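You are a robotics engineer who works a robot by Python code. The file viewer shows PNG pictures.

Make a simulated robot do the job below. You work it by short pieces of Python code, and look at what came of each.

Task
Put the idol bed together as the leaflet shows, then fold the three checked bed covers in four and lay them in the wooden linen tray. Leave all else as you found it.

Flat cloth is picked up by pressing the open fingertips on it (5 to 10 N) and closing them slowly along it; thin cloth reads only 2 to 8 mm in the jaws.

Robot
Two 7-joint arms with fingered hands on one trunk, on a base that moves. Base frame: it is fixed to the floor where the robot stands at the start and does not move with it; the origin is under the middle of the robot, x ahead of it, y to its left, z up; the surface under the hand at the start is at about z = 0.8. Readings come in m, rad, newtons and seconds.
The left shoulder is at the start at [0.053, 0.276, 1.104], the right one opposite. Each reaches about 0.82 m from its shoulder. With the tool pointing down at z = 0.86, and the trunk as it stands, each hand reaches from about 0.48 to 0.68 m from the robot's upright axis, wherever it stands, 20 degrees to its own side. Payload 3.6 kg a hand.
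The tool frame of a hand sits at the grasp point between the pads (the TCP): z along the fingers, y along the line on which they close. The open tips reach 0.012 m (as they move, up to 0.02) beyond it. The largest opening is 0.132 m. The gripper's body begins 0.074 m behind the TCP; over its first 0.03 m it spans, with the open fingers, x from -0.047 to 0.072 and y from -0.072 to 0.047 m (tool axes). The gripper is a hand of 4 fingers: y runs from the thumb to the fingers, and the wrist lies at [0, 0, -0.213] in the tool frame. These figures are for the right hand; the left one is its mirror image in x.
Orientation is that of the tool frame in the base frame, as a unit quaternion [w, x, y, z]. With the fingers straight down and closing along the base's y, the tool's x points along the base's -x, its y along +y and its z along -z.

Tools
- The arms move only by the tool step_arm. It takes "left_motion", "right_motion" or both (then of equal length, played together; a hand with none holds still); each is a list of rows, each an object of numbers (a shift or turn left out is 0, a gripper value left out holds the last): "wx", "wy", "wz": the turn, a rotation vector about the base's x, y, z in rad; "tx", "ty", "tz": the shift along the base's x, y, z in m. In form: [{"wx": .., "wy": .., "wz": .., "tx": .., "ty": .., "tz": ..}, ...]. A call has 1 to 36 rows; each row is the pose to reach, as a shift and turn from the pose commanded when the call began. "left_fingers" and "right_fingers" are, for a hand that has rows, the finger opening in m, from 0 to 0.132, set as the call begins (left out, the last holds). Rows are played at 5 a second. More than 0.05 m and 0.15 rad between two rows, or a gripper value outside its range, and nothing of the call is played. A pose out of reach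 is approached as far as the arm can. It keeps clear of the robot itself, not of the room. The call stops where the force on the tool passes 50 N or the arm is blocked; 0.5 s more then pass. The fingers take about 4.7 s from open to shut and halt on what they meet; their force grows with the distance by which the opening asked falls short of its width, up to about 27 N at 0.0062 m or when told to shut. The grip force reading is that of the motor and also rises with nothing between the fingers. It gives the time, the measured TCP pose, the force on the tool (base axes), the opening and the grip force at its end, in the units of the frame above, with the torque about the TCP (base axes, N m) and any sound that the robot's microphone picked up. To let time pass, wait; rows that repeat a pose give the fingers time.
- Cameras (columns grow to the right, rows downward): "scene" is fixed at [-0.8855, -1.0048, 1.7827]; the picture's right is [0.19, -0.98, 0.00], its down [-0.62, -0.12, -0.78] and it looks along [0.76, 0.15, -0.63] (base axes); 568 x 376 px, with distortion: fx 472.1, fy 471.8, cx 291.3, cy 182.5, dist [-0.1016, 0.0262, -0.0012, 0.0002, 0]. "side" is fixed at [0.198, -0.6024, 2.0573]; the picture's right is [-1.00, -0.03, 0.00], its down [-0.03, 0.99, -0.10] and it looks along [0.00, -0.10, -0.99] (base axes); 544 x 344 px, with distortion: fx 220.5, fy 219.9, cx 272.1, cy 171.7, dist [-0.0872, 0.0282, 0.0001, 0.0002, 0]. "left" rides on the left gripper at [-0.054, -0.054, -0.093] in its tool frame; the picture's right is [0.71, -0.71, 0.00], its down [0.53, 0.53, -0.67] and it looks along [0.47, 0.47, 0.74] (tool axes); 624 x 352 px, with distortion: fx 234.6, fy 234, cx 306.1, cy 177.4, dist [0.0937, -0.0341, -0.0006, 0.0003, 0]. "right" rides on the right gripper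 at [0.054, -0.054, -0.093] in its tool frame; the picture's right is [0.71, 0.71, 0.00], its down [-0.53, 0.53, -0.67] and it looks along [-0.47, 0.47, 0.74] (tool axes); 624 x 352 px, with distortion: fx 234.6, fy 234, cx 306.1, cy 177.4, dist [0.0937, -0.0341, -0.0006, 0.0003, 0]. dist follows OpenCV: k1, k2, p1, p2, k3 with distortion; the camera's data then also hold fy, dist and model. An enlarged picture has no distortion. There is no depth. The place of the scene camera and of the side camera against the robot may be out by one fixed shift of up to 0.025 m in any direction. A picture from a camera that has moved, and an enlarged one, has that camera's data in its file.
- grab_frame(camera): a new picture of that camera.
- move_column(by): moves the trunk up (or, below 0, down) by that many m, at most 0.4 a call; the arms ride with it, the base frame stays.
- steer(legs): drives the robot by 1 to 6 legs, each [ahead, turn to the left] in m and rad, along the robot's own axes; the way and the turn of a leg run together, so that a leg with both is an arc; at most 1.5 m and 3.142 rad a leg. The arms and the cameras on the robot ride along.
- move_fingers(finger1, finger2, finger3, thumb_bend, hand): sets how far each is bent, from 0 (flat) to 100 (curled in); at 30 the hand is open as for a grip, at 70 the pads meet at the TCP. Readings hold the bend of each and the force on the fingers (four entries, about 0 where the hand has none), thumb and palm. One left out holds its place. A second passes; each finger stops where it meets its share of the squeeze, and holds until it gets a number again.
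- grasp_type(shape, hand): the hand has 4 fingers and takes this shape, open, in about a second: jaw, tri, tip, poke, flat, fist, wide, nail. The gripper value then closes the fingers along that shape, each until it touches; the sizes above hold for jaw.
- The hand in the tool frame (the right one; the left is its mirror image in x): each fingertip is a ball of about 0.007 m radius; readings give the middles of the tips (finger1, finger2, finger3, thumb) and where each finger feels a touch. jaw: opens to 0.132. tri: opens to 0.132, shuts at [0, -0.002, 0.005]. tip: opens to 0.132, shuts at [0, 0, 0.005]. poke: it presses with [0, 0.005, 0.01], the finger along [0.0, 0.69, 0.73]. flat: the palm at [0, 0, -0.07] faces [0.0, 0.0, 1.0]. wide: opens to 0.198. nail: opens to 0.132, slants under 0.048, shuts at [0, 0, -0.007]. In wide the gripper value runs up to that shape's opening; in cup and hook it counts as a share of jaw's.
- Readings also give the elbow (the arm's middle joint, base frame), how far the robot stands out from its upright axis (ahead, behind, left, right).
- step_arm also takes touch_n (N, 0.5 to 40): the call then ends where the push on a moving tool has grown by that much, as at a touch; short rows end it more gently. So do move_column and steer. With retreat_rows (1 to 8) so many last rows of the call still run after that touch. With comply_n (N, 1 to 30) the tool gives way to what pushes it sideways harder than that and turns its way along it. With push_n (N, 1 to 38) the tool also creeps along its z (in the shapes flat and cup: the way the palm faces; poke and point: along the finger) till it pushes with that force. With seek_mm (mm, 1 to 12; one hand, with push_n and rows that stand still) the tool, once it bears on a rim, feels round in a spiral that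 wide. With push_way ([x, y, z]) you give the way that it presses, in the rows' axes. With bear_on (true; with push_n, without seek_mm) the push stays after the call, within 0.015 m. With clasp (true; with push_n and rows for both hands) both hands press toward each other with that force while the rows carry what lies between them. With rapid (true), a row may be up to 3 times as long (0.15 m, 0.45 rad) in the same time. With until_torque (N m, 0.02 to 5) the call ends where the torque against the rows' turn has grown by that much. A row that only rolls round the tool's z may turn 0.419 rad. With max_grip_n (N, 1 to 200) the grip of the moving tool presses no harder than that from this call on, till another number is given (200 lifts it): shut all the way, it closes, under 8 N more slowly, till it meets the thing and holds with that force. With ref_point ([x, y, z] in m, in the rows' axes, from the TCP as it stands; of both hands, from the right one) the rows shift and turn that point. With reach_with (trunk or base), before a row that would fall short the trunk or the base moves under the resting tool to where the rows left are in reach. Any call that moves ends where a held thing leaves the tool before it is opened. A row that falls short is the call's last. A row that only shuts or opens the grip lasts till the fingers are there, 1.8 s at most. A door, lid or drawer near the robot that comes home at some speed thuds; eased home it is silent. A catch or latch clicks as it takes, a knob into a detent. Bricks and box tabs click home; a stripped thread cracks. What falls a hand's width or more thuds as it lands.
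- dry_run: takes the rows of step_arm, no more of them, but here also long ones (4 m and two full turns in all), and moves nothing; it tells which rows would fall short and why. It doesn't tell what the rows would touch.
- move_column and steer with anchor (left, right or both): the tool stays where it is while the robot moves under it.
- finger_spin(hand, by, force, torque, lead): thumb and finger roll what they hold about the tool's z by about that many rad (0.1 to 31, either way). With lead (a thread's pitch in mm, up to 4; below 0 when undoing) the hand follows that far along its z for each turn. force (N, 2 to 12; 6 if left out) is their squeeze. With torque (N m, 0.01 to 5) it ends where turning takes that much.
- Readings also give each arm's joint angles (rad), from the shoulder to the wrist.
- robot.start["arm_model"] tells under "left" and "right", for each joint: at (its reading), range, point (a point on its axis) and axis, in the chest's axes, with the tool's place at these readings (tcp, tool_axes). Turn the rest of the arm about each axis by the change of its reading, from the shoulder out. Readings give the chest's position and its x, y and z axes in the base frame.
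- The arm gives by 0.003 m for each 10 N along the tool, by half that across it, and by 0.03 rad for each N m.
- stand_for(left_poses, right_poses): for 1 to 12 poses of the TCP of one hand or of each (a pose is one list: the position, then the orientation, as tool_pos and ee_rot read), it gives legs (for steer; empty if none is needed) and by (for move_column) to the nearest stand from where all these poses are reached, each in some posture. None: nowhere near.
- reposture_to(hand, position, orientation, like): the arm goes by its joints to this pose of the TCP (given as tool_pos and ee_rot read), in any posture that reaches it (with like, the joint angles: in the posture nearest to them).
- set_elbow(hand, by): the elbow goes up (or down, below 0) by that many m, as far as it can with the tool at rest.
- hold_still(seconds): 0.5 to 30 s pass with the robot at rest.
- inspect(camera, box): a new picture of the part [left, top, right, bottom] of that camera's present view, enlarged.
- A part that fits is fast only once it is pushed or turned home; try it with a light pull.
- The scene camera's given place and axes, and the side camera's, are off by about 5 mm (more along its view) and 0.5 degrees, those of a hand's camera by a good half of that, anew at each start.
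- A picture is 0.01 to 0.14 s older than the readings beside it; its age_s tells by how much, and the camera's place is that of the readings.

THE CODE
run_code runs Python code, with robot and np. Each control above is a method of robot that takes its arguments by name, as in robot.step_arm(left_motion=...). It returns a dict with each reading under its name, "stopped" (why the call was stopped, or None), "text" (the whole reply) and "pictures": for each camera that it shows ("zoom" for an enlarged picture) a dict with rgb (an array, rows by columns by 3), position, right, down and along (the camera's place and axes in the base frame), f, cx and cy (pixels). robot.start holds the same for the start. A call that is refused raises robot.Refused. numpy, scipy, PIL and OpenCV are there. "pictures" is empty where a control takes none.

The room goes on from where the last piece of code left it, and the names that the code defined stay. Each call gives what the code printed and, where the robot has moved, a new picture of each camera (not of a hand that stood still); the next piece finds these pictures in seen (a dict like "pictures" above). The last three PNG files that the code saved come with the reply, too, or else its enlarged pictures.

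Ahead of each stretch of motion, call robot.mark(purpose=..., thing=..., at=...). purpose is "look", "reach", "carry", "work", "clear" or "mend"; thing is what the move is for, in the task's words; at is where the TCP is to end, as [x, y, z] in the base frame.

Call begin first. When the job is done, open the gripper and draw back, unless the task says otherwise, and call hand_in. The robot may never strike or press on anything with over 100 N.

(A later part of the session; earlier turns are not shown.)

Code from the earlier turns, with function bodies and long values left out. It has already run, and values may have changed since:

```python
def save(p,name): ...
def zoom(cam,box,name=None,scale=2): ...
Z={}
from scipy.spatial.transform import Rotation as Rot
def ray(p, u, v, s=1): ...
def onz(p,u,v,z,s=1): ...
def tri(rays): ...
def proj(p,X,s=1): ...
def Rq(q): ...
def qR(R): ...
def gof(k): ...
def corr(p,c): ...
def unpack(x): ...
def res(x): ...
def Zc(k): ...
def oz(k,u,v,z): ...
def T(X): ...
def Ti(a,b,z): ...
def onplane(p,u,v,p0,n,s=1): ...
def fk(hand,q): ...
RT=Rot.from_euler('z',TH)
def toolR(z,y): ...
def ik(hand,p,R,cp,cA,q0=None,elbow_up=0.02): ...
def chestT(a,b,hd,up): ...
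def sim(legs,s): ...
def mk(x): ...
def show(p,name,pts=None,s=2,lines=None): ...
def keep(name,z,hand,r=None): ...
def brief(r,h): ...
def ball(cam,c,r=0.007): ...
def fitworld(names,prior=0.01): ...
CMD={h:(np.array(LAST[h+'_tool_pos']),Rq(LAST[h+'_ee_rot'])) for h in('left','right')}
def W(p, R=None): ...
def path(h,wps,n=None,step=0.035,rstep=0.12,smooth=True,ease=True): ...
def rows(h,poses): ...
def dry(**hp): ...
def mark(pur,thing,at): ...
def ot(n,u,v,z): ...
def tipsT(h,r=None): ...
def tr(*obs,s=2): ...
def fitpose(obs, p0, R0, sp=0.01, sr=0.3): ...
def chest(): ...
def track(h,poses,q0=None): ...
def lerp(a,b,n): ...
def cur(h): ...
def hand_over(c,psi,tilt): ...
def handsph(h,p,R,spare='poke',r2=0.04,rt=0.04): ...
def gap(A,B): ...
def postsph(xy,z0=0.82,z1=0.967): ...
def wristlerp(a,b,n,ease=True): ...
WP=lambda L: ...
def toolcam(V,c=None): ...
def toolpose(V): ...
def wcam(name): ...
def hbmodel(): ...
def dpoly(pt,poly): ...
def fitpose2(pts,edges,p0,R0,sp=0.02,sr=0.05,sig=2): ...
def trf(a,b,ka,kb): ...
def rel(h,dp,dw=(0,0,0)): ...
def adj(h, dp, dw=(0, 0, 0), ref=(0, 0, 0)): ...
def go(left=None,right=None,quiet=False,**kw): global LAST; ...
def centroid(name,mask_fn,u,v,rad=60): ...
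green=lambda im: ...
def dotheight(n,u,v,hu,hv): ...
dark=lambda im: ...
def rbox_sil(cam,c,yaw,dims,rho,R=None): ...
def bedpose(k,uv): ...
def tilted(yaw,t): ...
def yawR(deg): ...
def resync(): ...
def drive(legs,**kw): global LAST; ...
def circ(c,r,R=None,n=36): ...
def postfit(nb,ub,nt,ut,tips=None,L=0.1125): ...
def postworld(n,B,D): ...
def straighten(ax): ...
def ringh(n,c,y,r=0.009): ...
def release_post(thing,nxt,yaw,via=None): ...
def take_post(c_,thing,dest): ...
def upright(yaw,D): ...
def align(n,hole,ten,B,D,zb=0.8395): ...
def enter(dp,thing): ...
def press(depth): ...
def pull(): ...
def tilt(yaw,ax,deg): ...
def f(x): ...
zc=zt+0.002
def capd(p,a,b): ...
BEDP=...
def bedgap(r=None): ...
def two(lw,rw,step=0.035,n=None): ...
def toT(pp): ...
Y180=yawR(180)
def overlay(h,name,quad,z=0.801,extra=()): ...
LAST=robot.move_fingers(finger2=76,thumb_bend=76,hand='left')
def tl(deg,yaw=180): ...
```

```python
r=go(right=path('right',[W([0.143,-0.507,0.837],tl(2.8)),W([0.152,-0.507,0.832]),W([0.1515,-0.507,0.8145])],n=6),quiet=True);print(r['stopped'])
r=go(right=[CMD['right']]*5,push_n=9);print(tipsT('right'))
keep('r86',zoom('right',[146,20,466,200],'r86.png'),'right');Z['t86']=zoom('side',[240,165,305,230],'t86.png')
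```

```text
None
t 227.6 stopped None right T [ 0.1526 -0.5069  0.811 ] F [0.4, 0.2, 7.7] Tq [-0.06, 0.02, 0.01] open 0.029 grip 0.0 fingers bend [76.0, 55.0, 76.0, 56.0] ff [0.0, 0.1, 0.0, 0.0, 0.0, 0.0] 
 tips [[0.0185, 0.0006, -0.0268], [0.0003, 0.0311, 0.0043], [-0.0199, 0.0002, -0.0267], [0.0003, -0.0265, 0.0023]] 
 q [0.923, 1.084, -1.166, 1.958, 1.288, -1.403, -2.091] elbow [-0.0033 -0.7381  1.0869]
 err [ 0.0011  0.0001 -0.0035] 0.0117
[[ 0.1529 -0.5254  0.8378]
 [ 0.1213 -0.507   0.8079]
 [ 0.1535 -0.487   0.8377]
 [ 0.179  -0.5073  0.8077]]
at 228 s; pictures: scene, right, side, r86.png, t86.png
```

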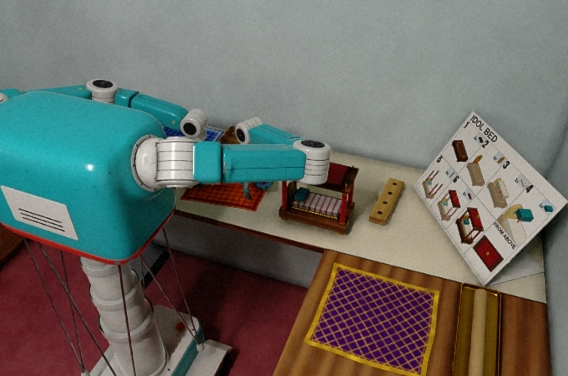

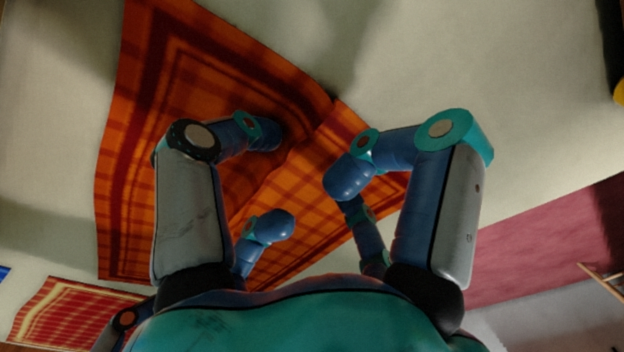

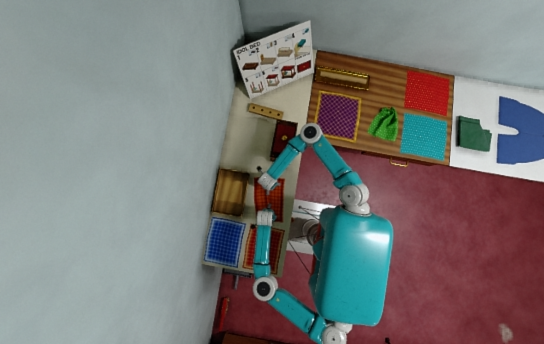

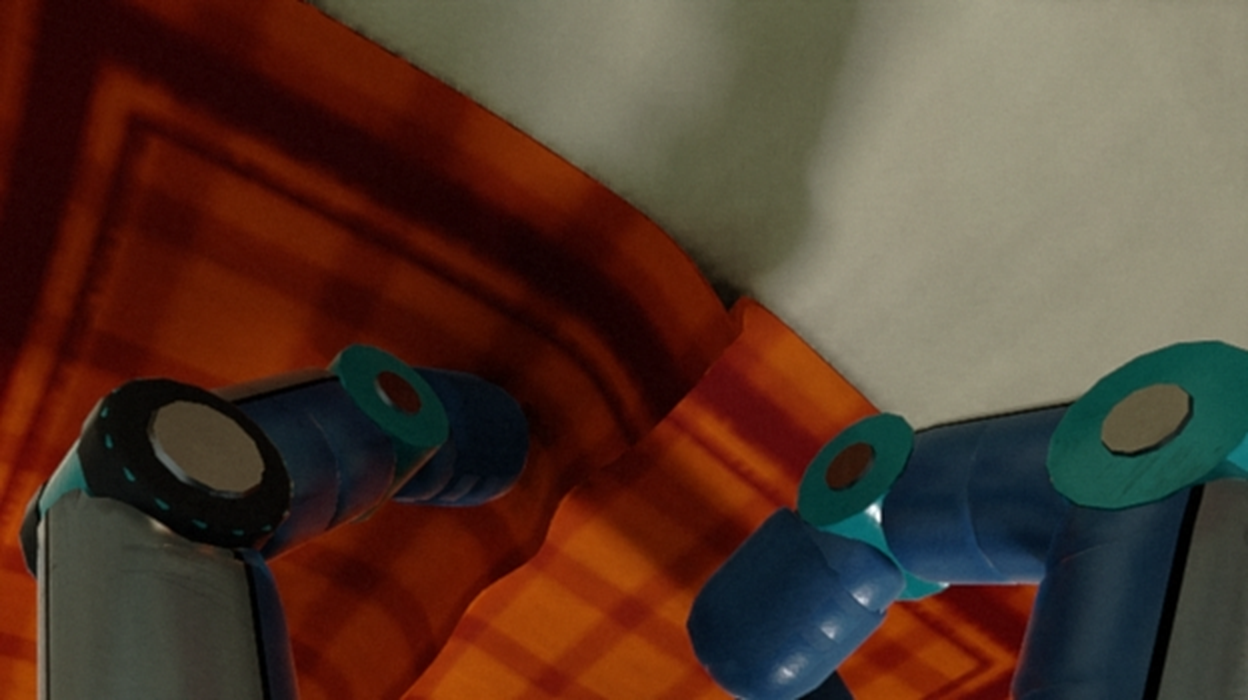

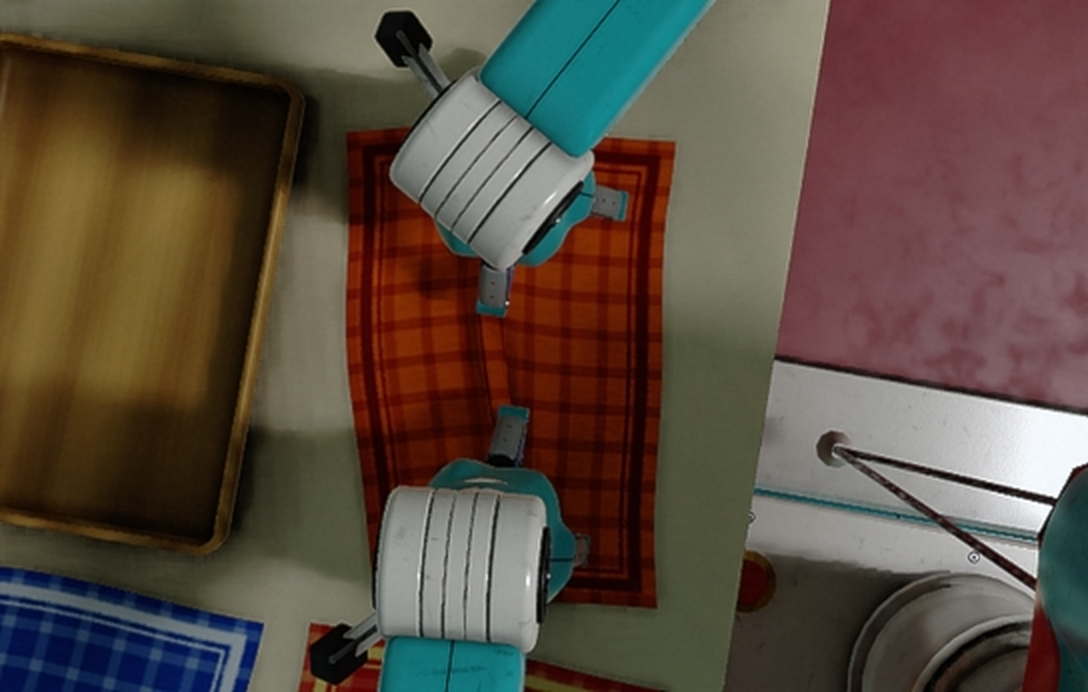

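```python
LAST=robot.move_fingers(finger2=74,thumb_bend=74,hand='right');brief(LAST,'right')
import time
time.sleep(1.0)
keep('r87',zoom('right',[146,20,466,200],'r87.png'),'right');Z['t87']=zoom('side',[240,165,305,230],'t87.png')
```

```text
t 228.9 stopped None right T [ 0.1511 -0.5063  0.8115] F [-2.0, 0.2, 11.1] Tq [0.03, 0.14, 0.0] open 0.018 grip 0.0 fingers bend [76.0, 68.0, 76.0, 74.0] ff [0.0, 0.0, 0.0, 0.1, 0.0, 0.1] 
 tips [[0.0185, 0.0006, -0.0268], [0.0, 0.0109, 0.0035], [-0.0199, 0.0002, -0.0267], [0.0008, -0.0002, -0.0004]] 
 q [0.923, 1.084, -1.166, 1.958, 1.293, -1.407, -2.091] elbow [-0.0033 -0.7381  1.0869]
at 229 s; pictures: scene, right, side, r87.png, t87.png
```

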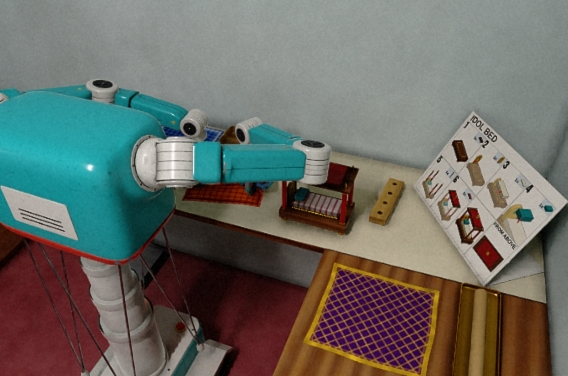

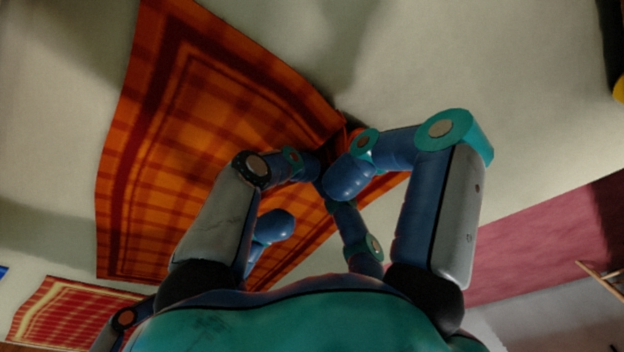

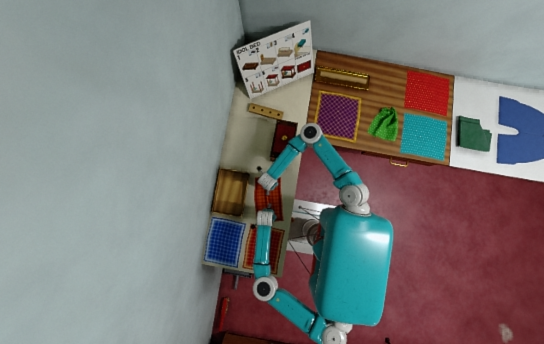

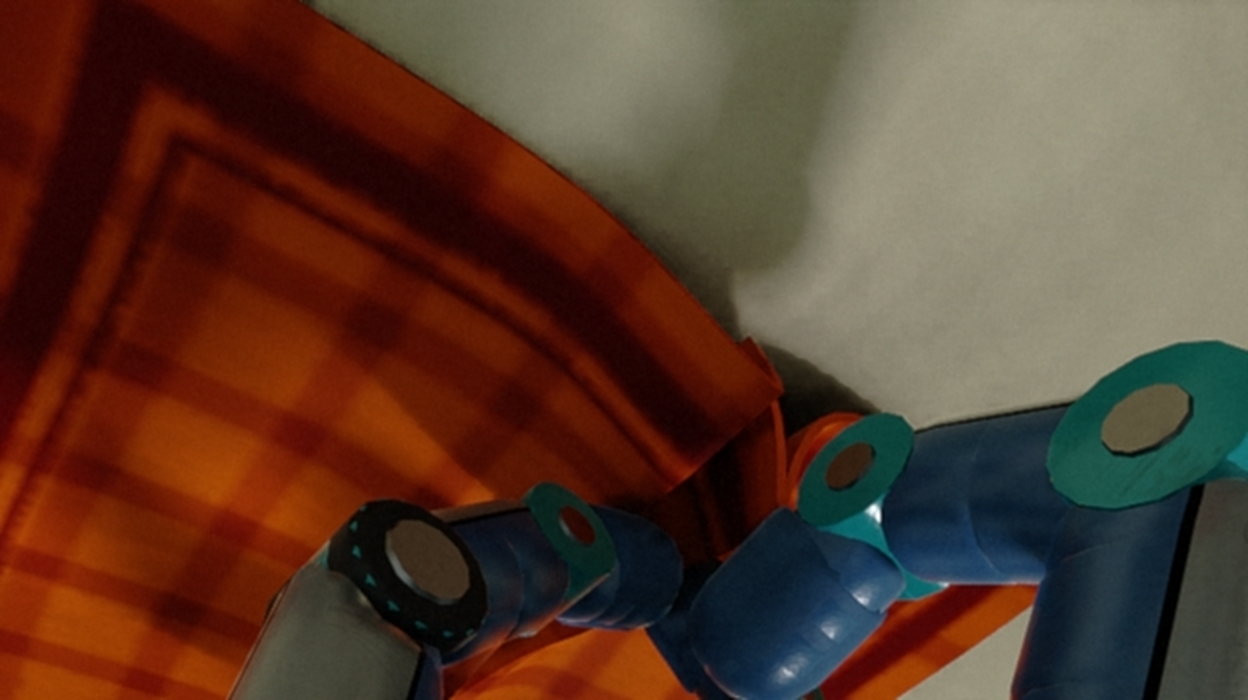

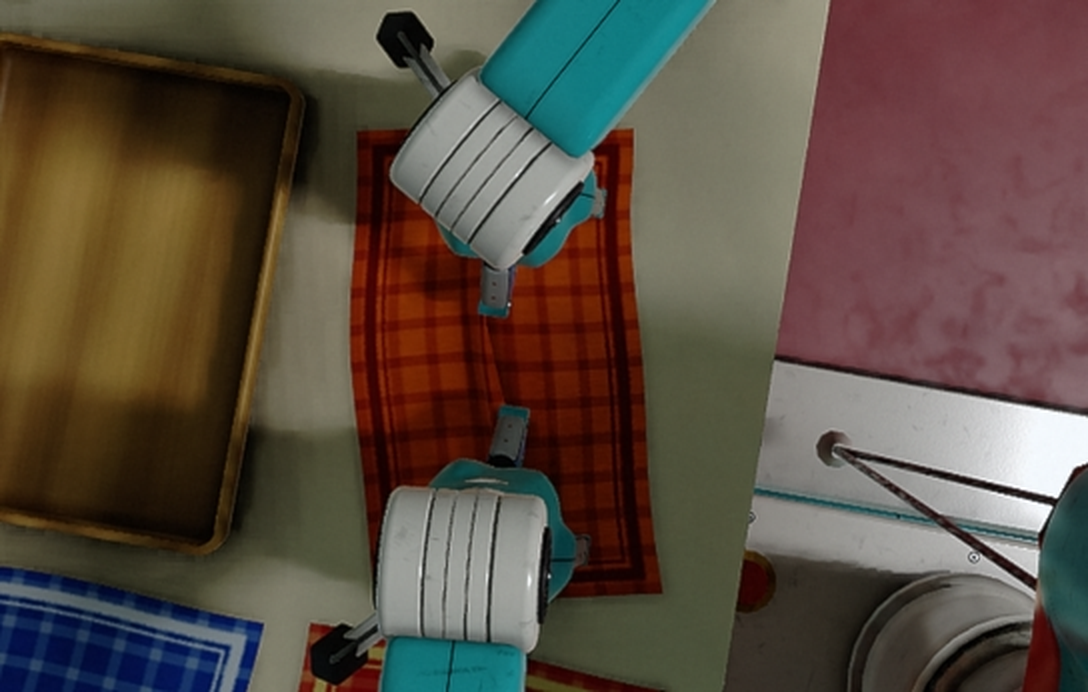

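```python
resync()
mark('mend','orange checked bed cover: smooth it flat again',CMD['right'][0]+RT.apply([-0.06,0,0]))
L=[adj('left',[0,0,0.0008],(0,-11*u,0),(0,0.0137,0.004)) for u in(0.35,0.7,1)]
R_=[adj('right',[0,0,0.0012],(0,-11*u,0),(0,0.011,0.004)) for u in(0.35,0.7,1)]
r=go(left=L,right=R_,quiet=True);print(r['stopped'],r['left_force'],r['right_force'])
LAST=robot.move_fingers(thumb_bend=45,hand='left');LAST=robot.move_fingers(thumb_bend=45,hand='right')
for h in('left','right'): brief(LAST,h)
Z['t88']=zoom('side',[240,165,305,230],'t88.png')
```

```text
None [-0.2, -0.2, 0.2] [-1.5, -0.2, 5.6]
t 232.6 stopped None left T [ 0.1266 -0.3385  0.8177] F [0.0, -0.1, 0.2] Tq [0.01, 0.0, 0.01] open 0.0272 grip 0.1 fingers bend [76.0, 76.0, 76.0, 55.0] ff [0.1, 0.0, 0.0, 0.1, 0.0, 0.1] 
 tips [[-0.0198, 0.0004, -0.0273], [-0.0004, -0.0025, -0.0023], [0.0206, 0.0003, -0.0275], [-0.0001, -0.0257, 0.0008]] 
 q [1.471, -0.007, -1.517, 1.347, -1.868, 1.346, 1.698] elbow [ 0.0951 -0.0577  1.1019]
t 232.6 stopped None right T [ 0.1503 -0.507   0.8106] F [-0.4, -0.1, 0.1] Tq [0.0, -0.07, 0.01] open 0.0407 grip 0.1 fingers bend [76.0, 74.0, 76.0, 41.0] ff [0.1, 0.1, 0.1, 0.0, 0.1, 0.0] 
 tips [[0.0185, 0.0006, -0.0268], [0.0, 0.0014, 0.0014], [-0.0199, 0.0002, -0.0267], [-0.0004, -0.0426, 0.0032]] 
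 q [0.862, 1.145, -1.169, 2.119, 1.059, -1.318, -1.96] elbow [-0.0225 -0.7528  1.0869]
at 233 s; pictures: scene, right, left, side, t88.png
```

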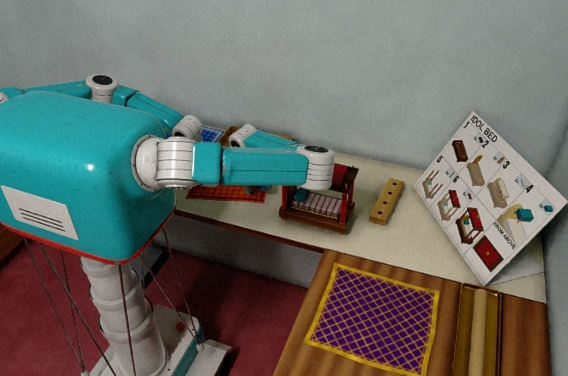

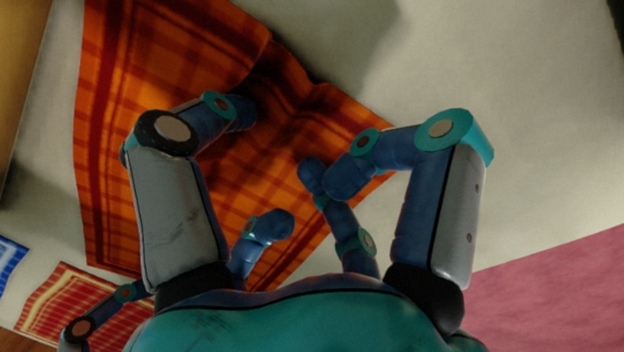

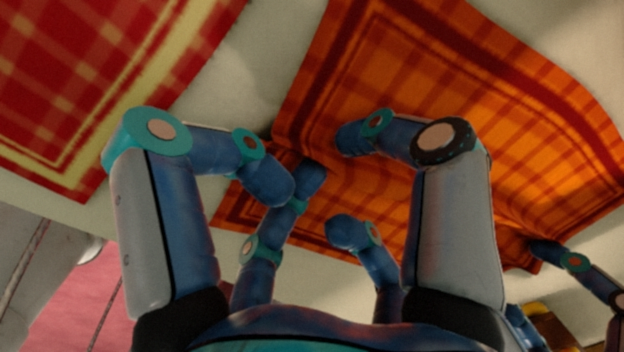

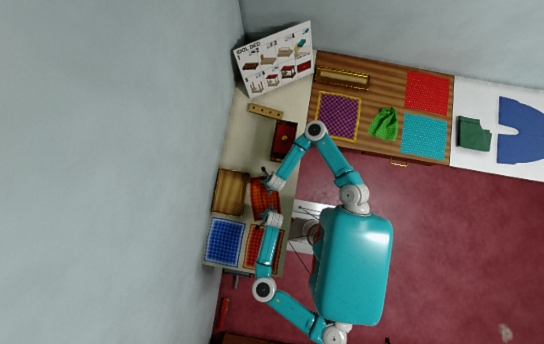

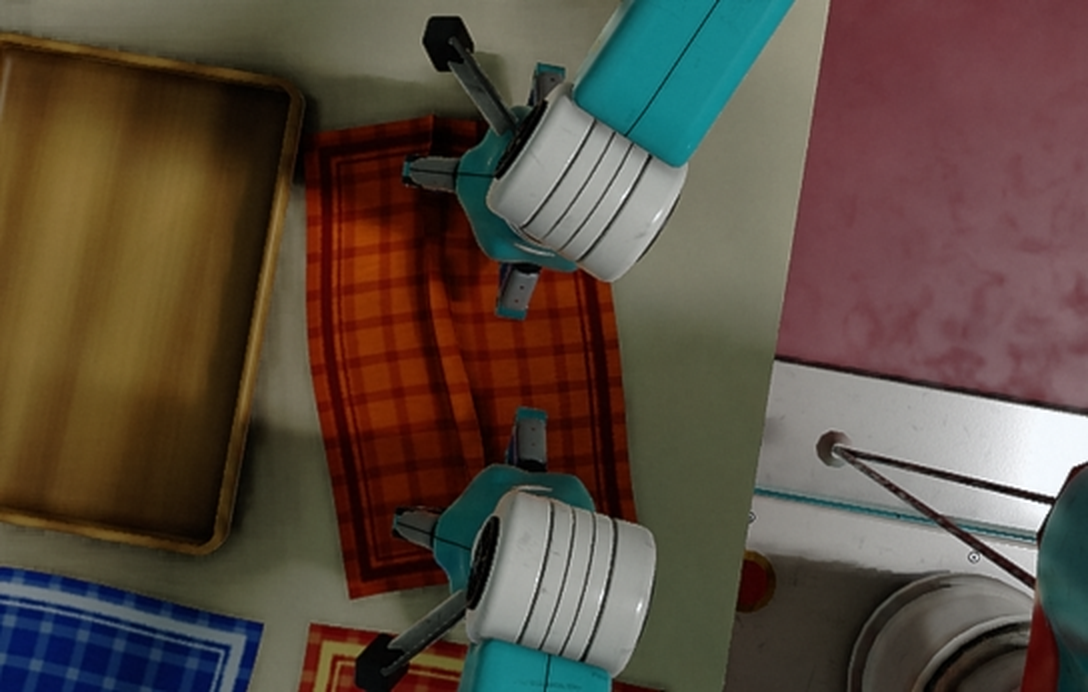

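```python
resync()
r=go(left=[adj('left',[-0.018,0,0]),adj('left',[-0.034,0,-0.004]),adj('left',[-0.036,0,-0.008])],right=[adj('right',[-0.01,0,0.002]),adj('right',[-0.02,0,0.001]),adj('right',[-0.022,0,-0.0015])],quiet=True)
print(r['stopped'],r['left_force'],r['right_force'],bedgap())
us=np.r_[0,np.linspace(0,1,9)]
r=go(left=[adj('left',[-0.036*u,0,0]) for u in us],right=[adj('right',[-0.074*u,0.002*u,0]) for u in us],push_n=3)
print(bedgap())
Z['t89']=zoom('side',[240,165,305,230],'t89.png')
```

```text
None [0.1, 0.0, 0.3] [-0.4, -0.2, 0.1] 0.01
t 236.1 stopped None left T [ 0.0558 -0.3384  0.8078] F [1.1, -0.5, 3.9] Tq [-0.01, -0.11, -0.01] open 0.04 grip 0.1 fingers bend [76.0, 77.0, 76.0, 43.0] ff [0.1, 0.1, 0.1, 0.1, 0.1, 0.0] 
 tips [[-0.0198, 0.0004, -0.0273], [-0.0001, -0.0029, -0.0021], [0.0206, 0.0003, -0.0275], [0.0002, -0.041, 0.0022]] 
 q [1.45, -0.04, -1.562, 1.541, -1.937, 1.381, 1.934] elbow [ 0.09   -0.0644  1.0931]
 err [ 0.0011  0.0001 -0.0019] 0.0063
t 236.1 stopped None right T [ 0.056  -0.5047  0.8039] F [1.1, 0.0, 5.5] Tq [0.01, -0.2, 0.02] open 0.047 grip 0.0 fingers bend [76.0, 77.0, 76.0, 44.0] ff [0.0, 0.0, 0.0, 0.0, 0.1, 0.0] 
 tips [[0.0185, 0.0006, -0.0268], [-0.0003, -0.0027, -0.0035], [-0.0199, 0.0002, -0.0267], [0.0003, -0.0495, 0.0056]] 
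 q [0.721, 1.237, -1.216, 2.428, 0.864, -1.351, -1.745] elbow [-0.0608 -0.7742  1.0841]
 err [ 0.0018  0.0003 -0.0052] 0.0063
0.034
at 236 s; pictures: scene, right, left, side, t89.png
```

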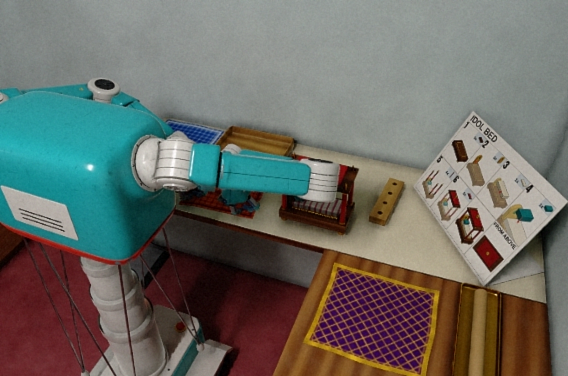

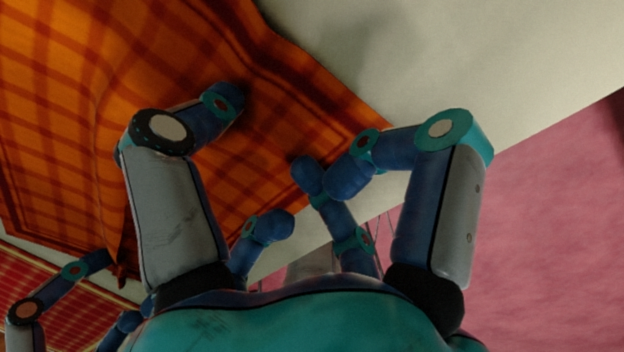

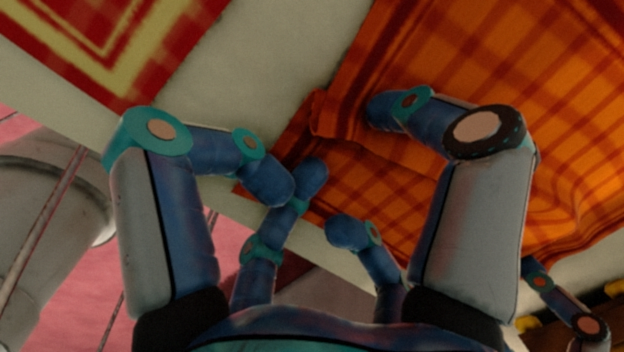

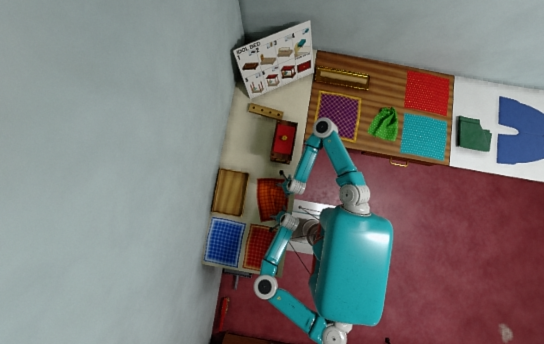

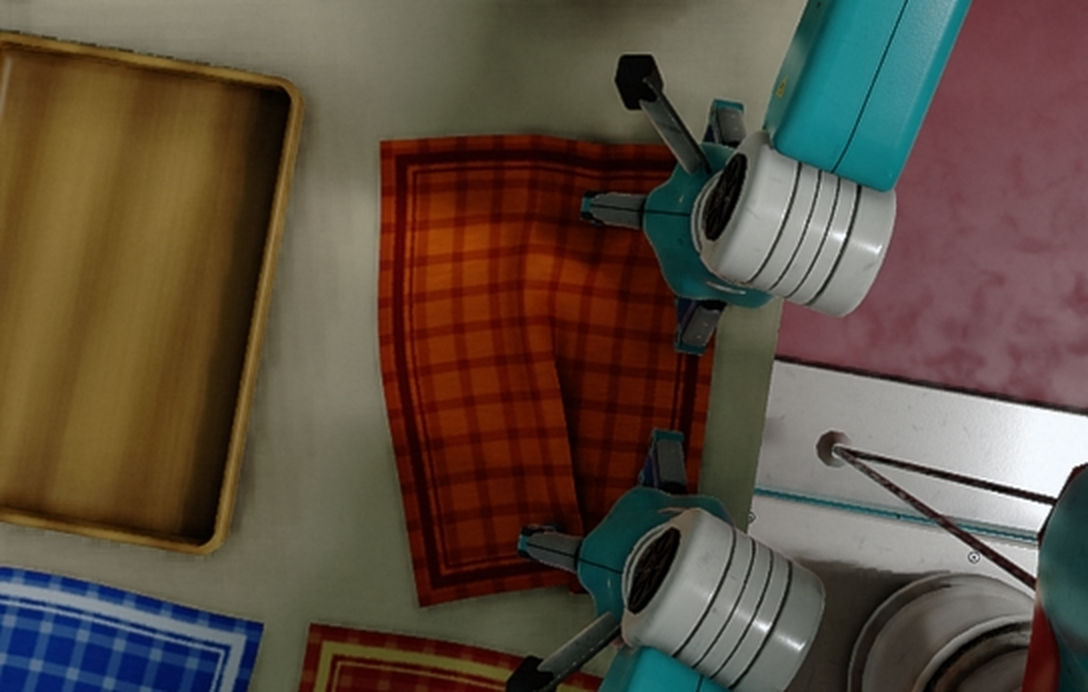

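```python
resync()
mv=two([W([0.062,-0.335,0.84]),W([0.082,-0.30,0.875],yawR(180))],[W([0.062,-0.505,0.84]),W([0.14,-0.50,0.885],yawR(188))],step=0.03)
print(gap(handsph('left',*toT(mv['left'][-1]),'tip',0.073,0.073),handsph('right',*toT(mv['right'][-1]),'tip',0.073,0.073)),gap(handsph('right',*toT(mv['right'][-1]),'tip',0.073,0.073),(BEDP,np.zeros(len(BEDP)))))
r=go(**mv,quiet=True);print(r['stopped'],bedgap())
if not r['stopped']:
    for h in('left','right'): LAST=robot.grasp_type(shape='tip',hand=h);brief(LAST,h)
Z['t90']=zoom('side',[240,165,305,230],'t90.png');keep('l90',zoom('left',[0,0,624,352],'l90.png'),'left');keep('r90',zoom('right',[0,0,624,352],'r90.png'),'right')
```

```text
0.028610037020764485 0.025168709476061278
stopped in row 3 (right hand): the held thing left the tool; the commanded pose is now the measured one 0.054
at 237 s; pictures: scene, right, left, side, t90.png, l90.png, r90.png
```

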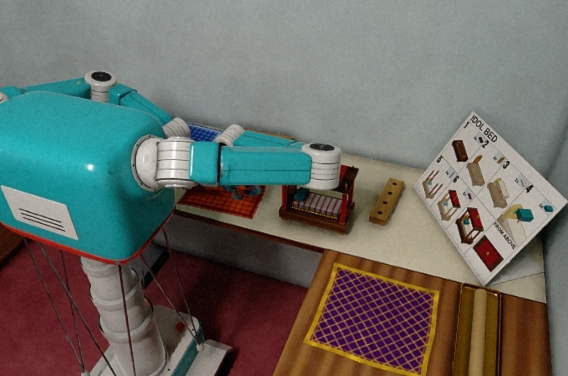

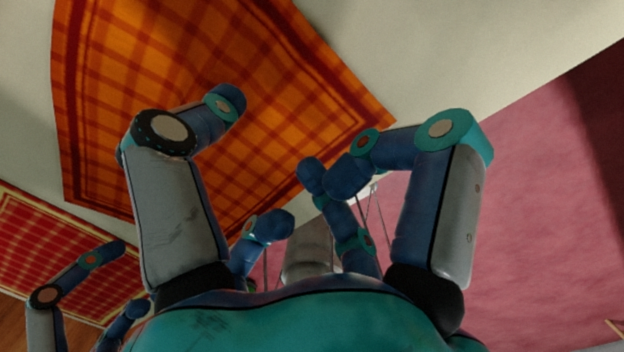

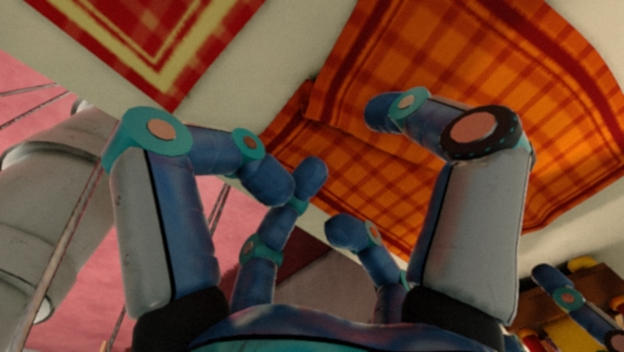

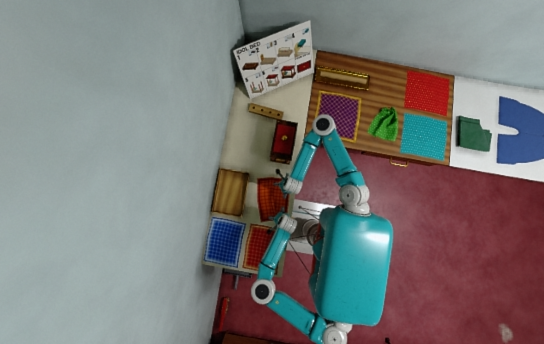

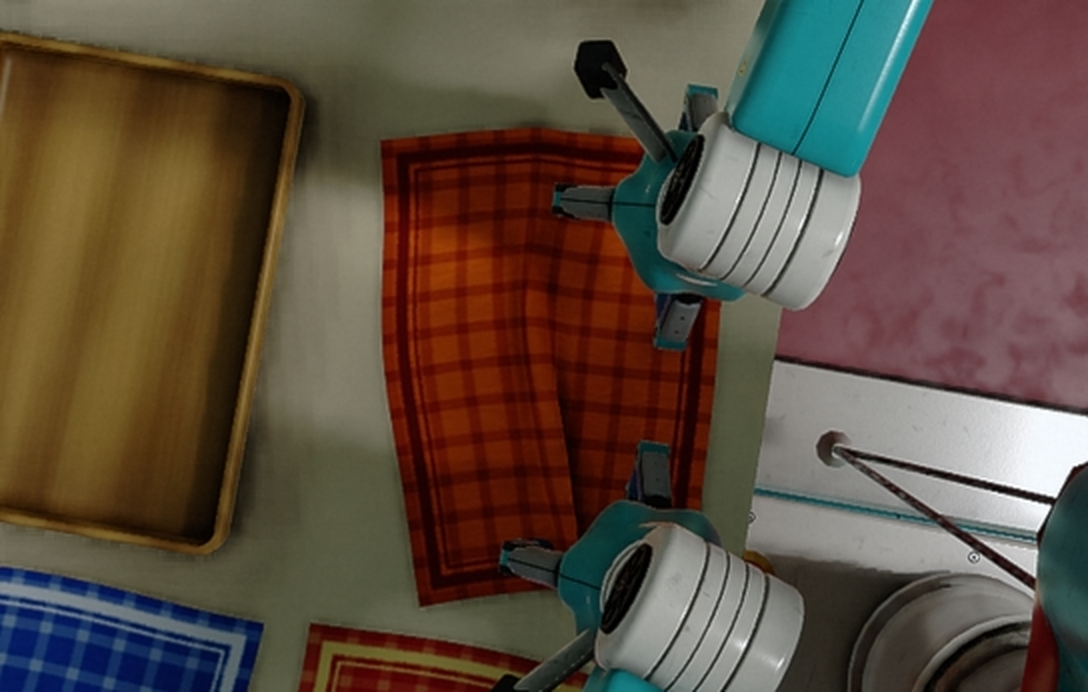

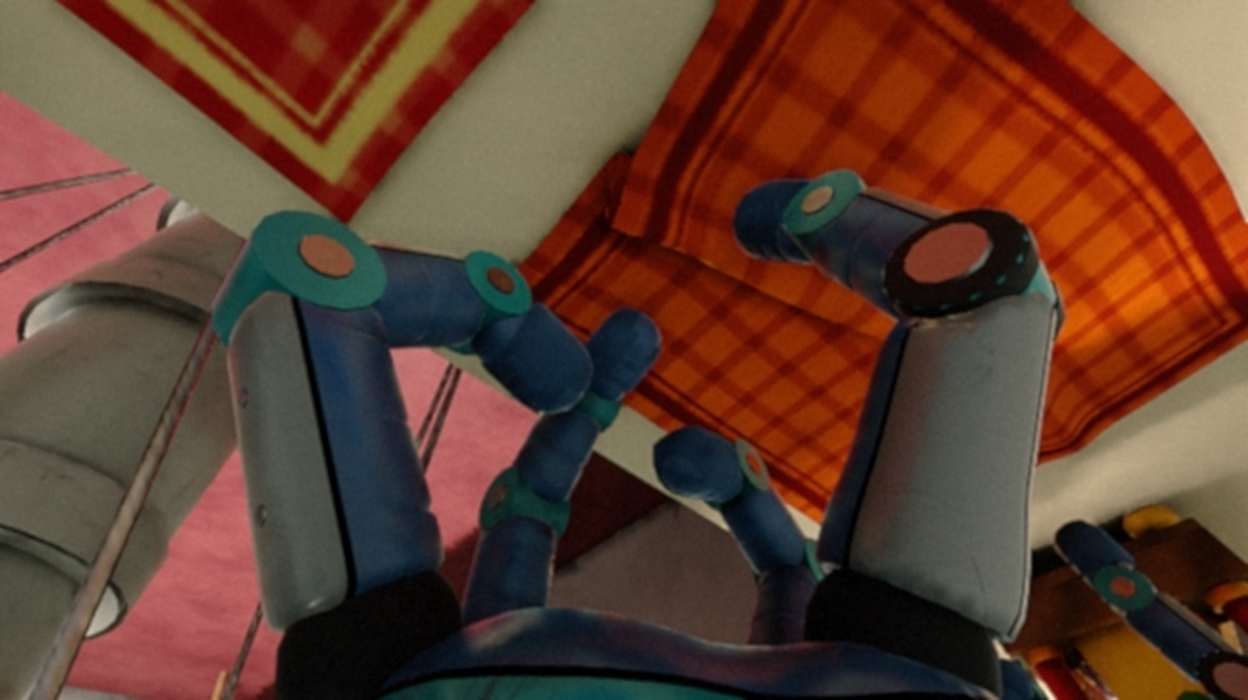

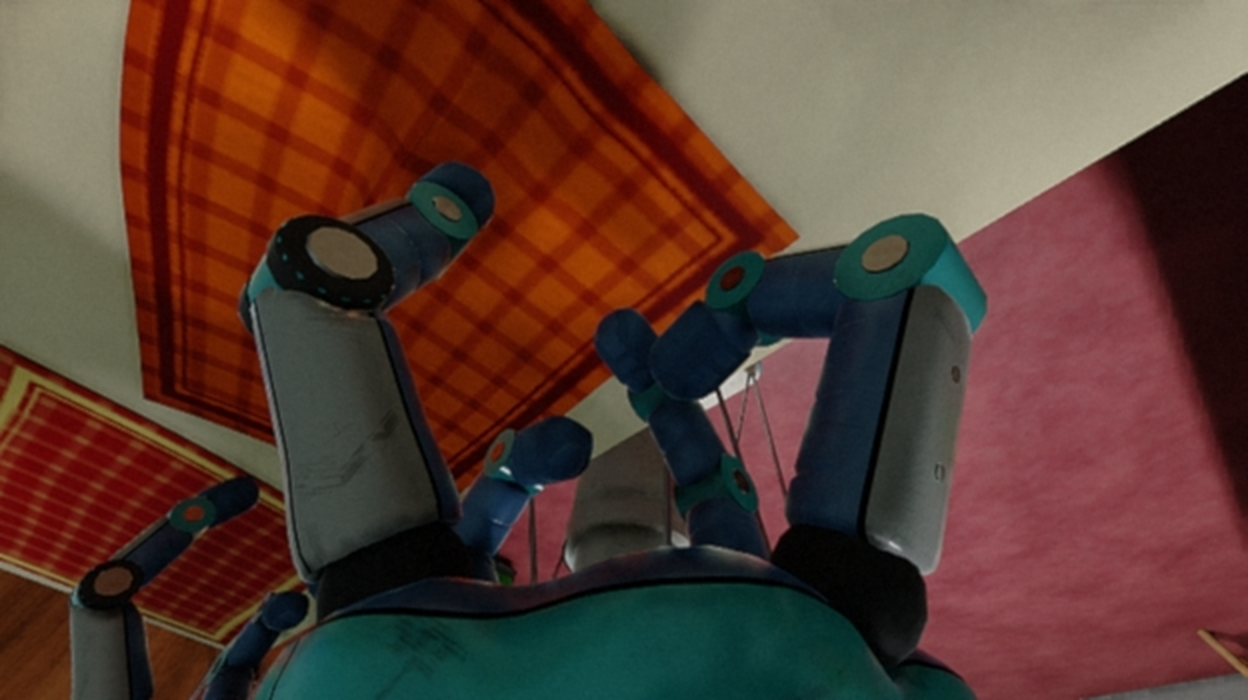

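```python
resync()
mv=two([W([0.082,-0.30,0.875],yawR(180))],[W([0.14,-0.50,0.885],yawR(188))],step=0.03)
r=go(**mv,quiet=True);print(r['stopped'],bedgap())
if not r['stopped']:
    for h in('left','right'): LAST=robot.grasp_type(shape='tip',hand=h);brief(LAST,h)
Z['t90']=zoom('side',[240,165,305,230],'t90.png');keep('l90',zoom('left',[0,0,624,352],'l90.png'),'left');Z['s90']=zoom('scene',[165,165,285,232],'s90.png')
```

```text
None 0.071
t 239.0 stopped None left T [ 0.0821 -0.3004  0.8753] F [0.1, -0.1, 0.1] Tq [0.01, 0.01, 0.0] open 0.1251 grip 0.0 tip bend [10.0, 31.0, 10.0, 32.0] ff [0.1, 0.0, 0.1, 0.0, 0.0, 0.0] 
 tips [[-0.0917, -0.0001, -0.0059], [-0.0004, 0.07, 0.0069], [0.0915, 0.0003, -0.0062], [-0.0004, -0.0721, 0.0047]] 
 q [1.496, 0.152, -1.405, 1.635, -1.723, 1.464, 1.784] elbow [ 0.1126 -0.0148  1.1251]
t 240.0 stopped None right T [ 0.14   -0.5004  0.8849] F [-0.3, 0.3, 0.0] Tq [-0.05, -0.06, 0.0] open 0.1267 grip 0.1 tip bend [8.0, 31.0, 8.0, 32.0] ff [0.0, 0.0, 0.0, 0.1, 0.0, 0.1] 
 tips [[0.0929, 0.0, -0.0063], [0.0001, 0.0709, 0.0064], [-0.0921, -0.0003, -0.0059], [0.0003, -0.0717, 0.0064]] 
 q [1.028, 1.182, -1.103, 2.131, 1.4, -1.489, -2.136] elbow [-0.0061 -0.7495  1.1281]
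at 240 s; pictures: scene, right, left, side, t90.png, l90.png, s90.png
```

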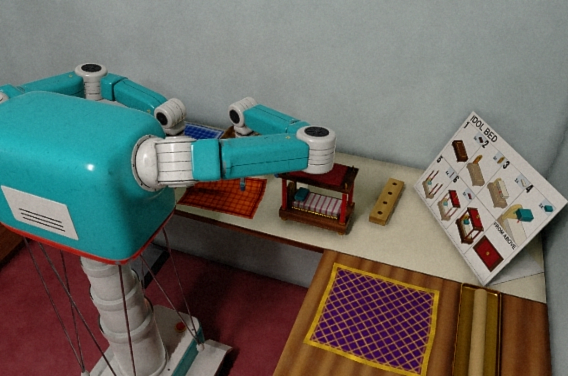

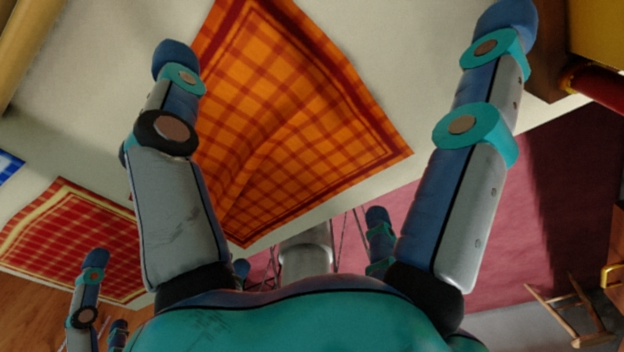

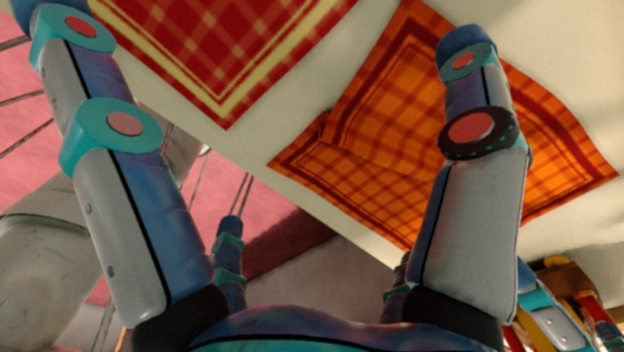

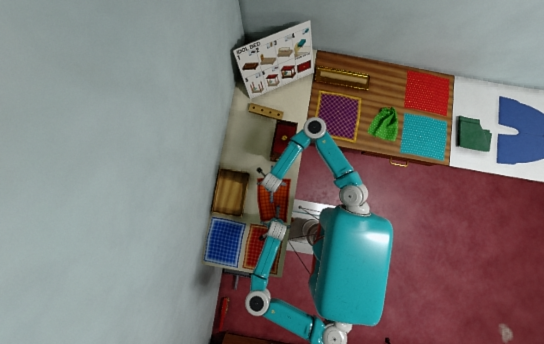

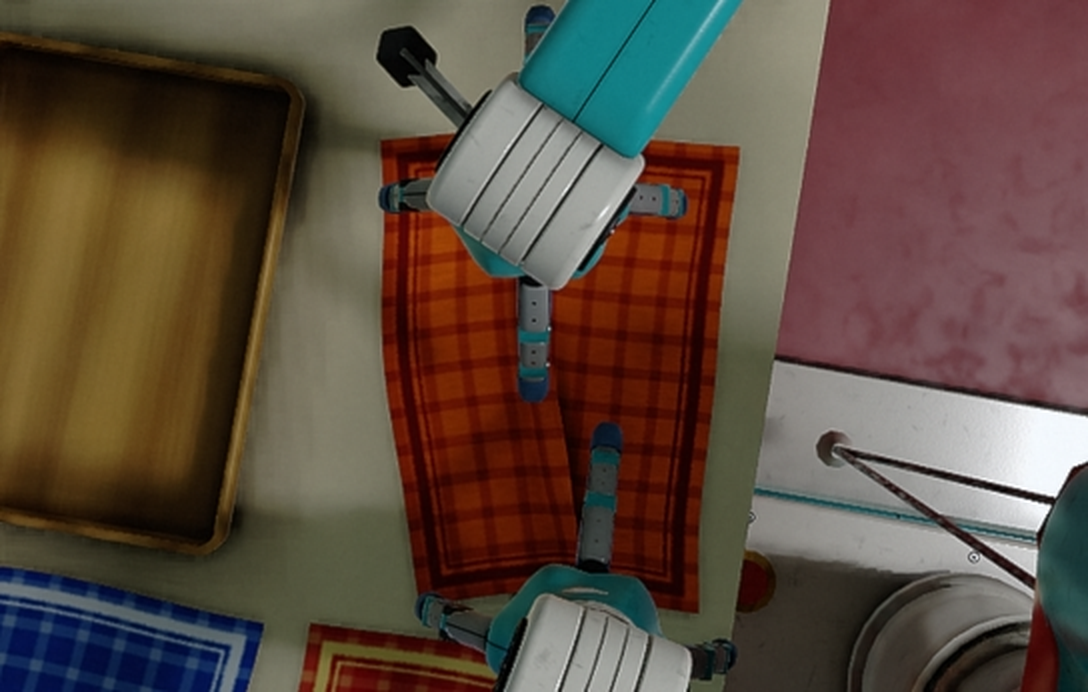

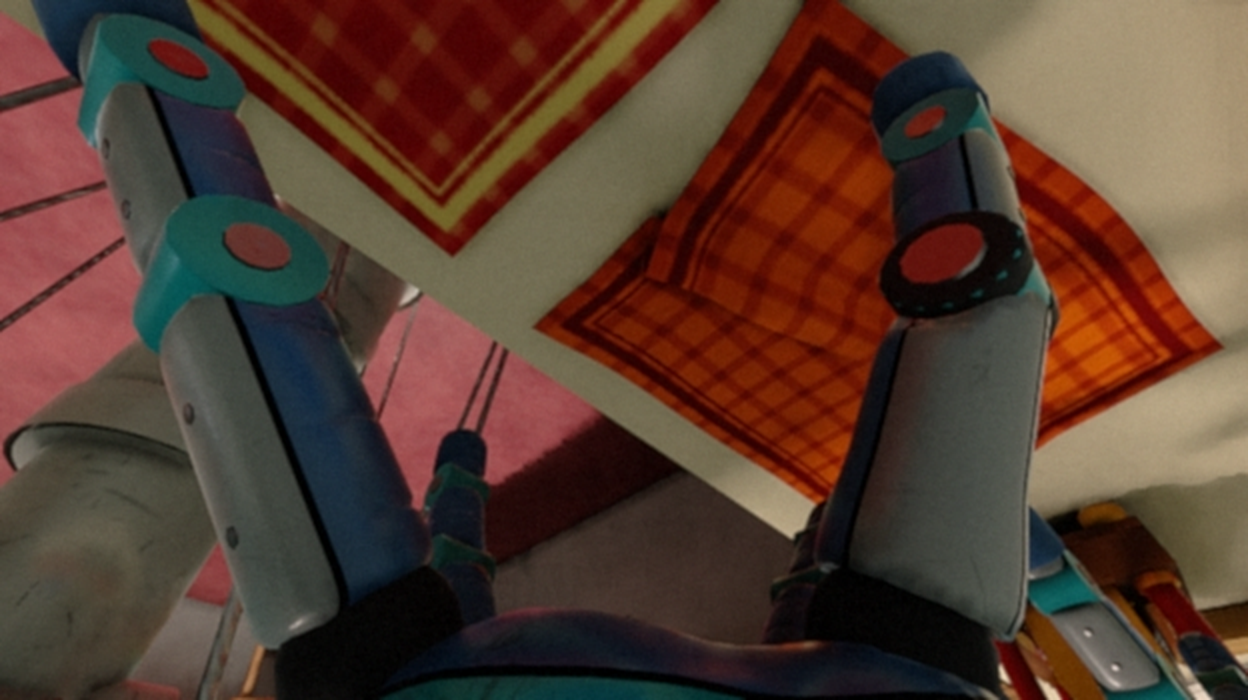

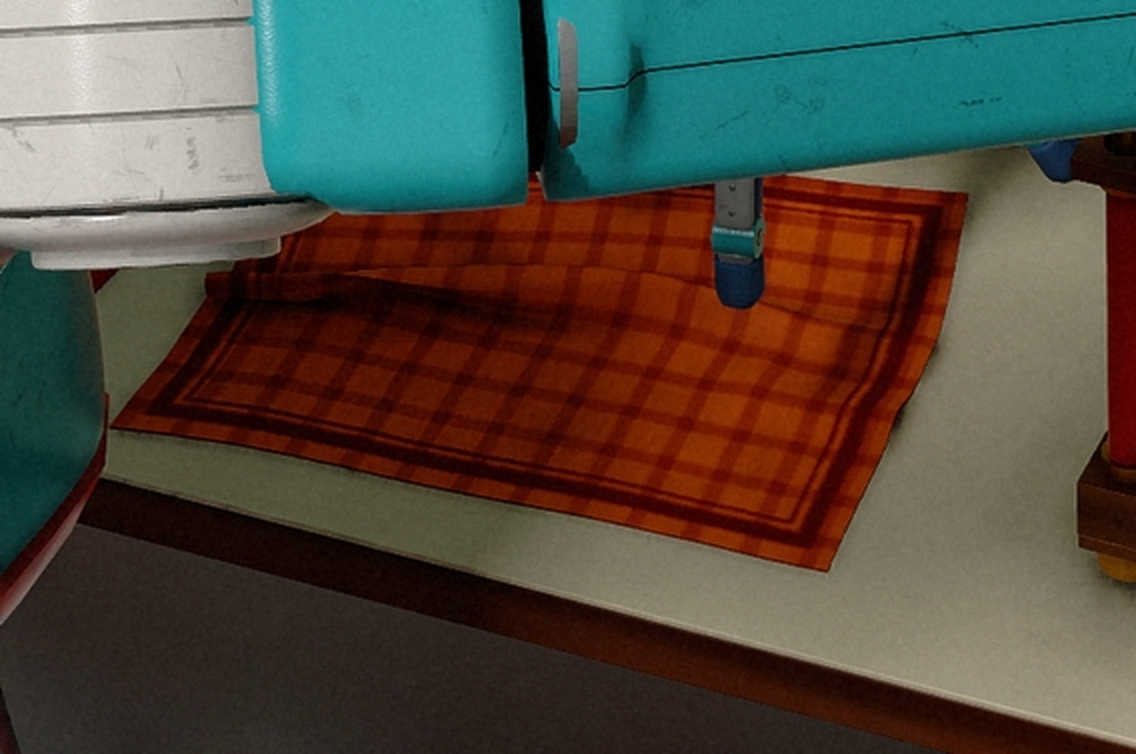

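```python
for n,uv in dict(NL=(698,612),FL=(420,603),FR=(381,141),NR=(739,147),crest=(578,535)).items(): print(n,T(oz('t90',*uv,zc)))
print(ot('l90',534,327,0.803),ot('l90',645,277,0.815),ot('l90',660,212,0.803))
resync()
p=path('left',[W([0.088,-0.328,0.845]),W([0.088,-0.332,0.8205],Y180)],n=10)
print(min(gap(handsph('left',*toT(a),'tip',0.05,0.05),handsph('right',*toT(CMD['right']),'tip',0.073,0.073)) for a in p))
print(gap(handsph('left',np.array([0.113,-0.332,0.816]),Y180,'tip',0.065,0.065),handsph('right',*toT(CMD['right']),'tip',0.073,0.073)))
r=go(left=p,left_fingers=0.066,quiet=True);print(r['stopped'],r['left_opening'])
r=go(left=[CMD['left']]*5,push_n=7);print(tipsT('left'))
keep('l91',zoom('left',[0,0,624,352],'l91.png'),'left')
```

```text
NL [ 0.0189 -0.3048  0.7967]
FL [ 0.1646 -0.2854  0.7967]
FR [ 0.2267 -0.5232  0.7967]
NR [ 0.0357 -0.5516  0.7967]
crest [ 0.088  -0.334   0.7967]
[ 0.0192 -0.3124  0.803 ] [ 0.0748 -0.3211  0.815 ] [ 0.092  -0.3109  0.803 ]
0.023118487379281516
0.01759789245509706
None 0.0652
t 243.9 stopped None left T [ 0.0882 -0.3322  0.8162] F [0.4, 1.7, 7.2] Tq [0.0, 0.11, -0.01] open 0.0659 grip 0.1 tip bend [9.0, 50.0, 11.0, 50.0] ff [0.0, 0.0, 0.1, 0.0, 0.1, 0.0] 
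 tips [[-0.0913, 0.0003, -0.0062], [0.0003, 0.0399, 0.0045], [0.0901, 0.0002, -0.0037], [-0.0004, -0.0407, 0.0052]] 
 q [1.431, 0.007, -1.487, 1.403, -1.784, 1.377, 1.693] elbow [ 0.0949 -0.0497  1.0932]
 err [ 0.0002 -0.0002 -0.0043] 0.0055
[[ 0.0884 -0.2409  0.8225]
 [ 0.0483 -0.3322  0.8118]
 [ 0.0875 -0.4223  0.8198]
 [ 0.1289 -0.332   0.8109]]
at 244 s; pictures: scene, right, left, side, l91.png
```

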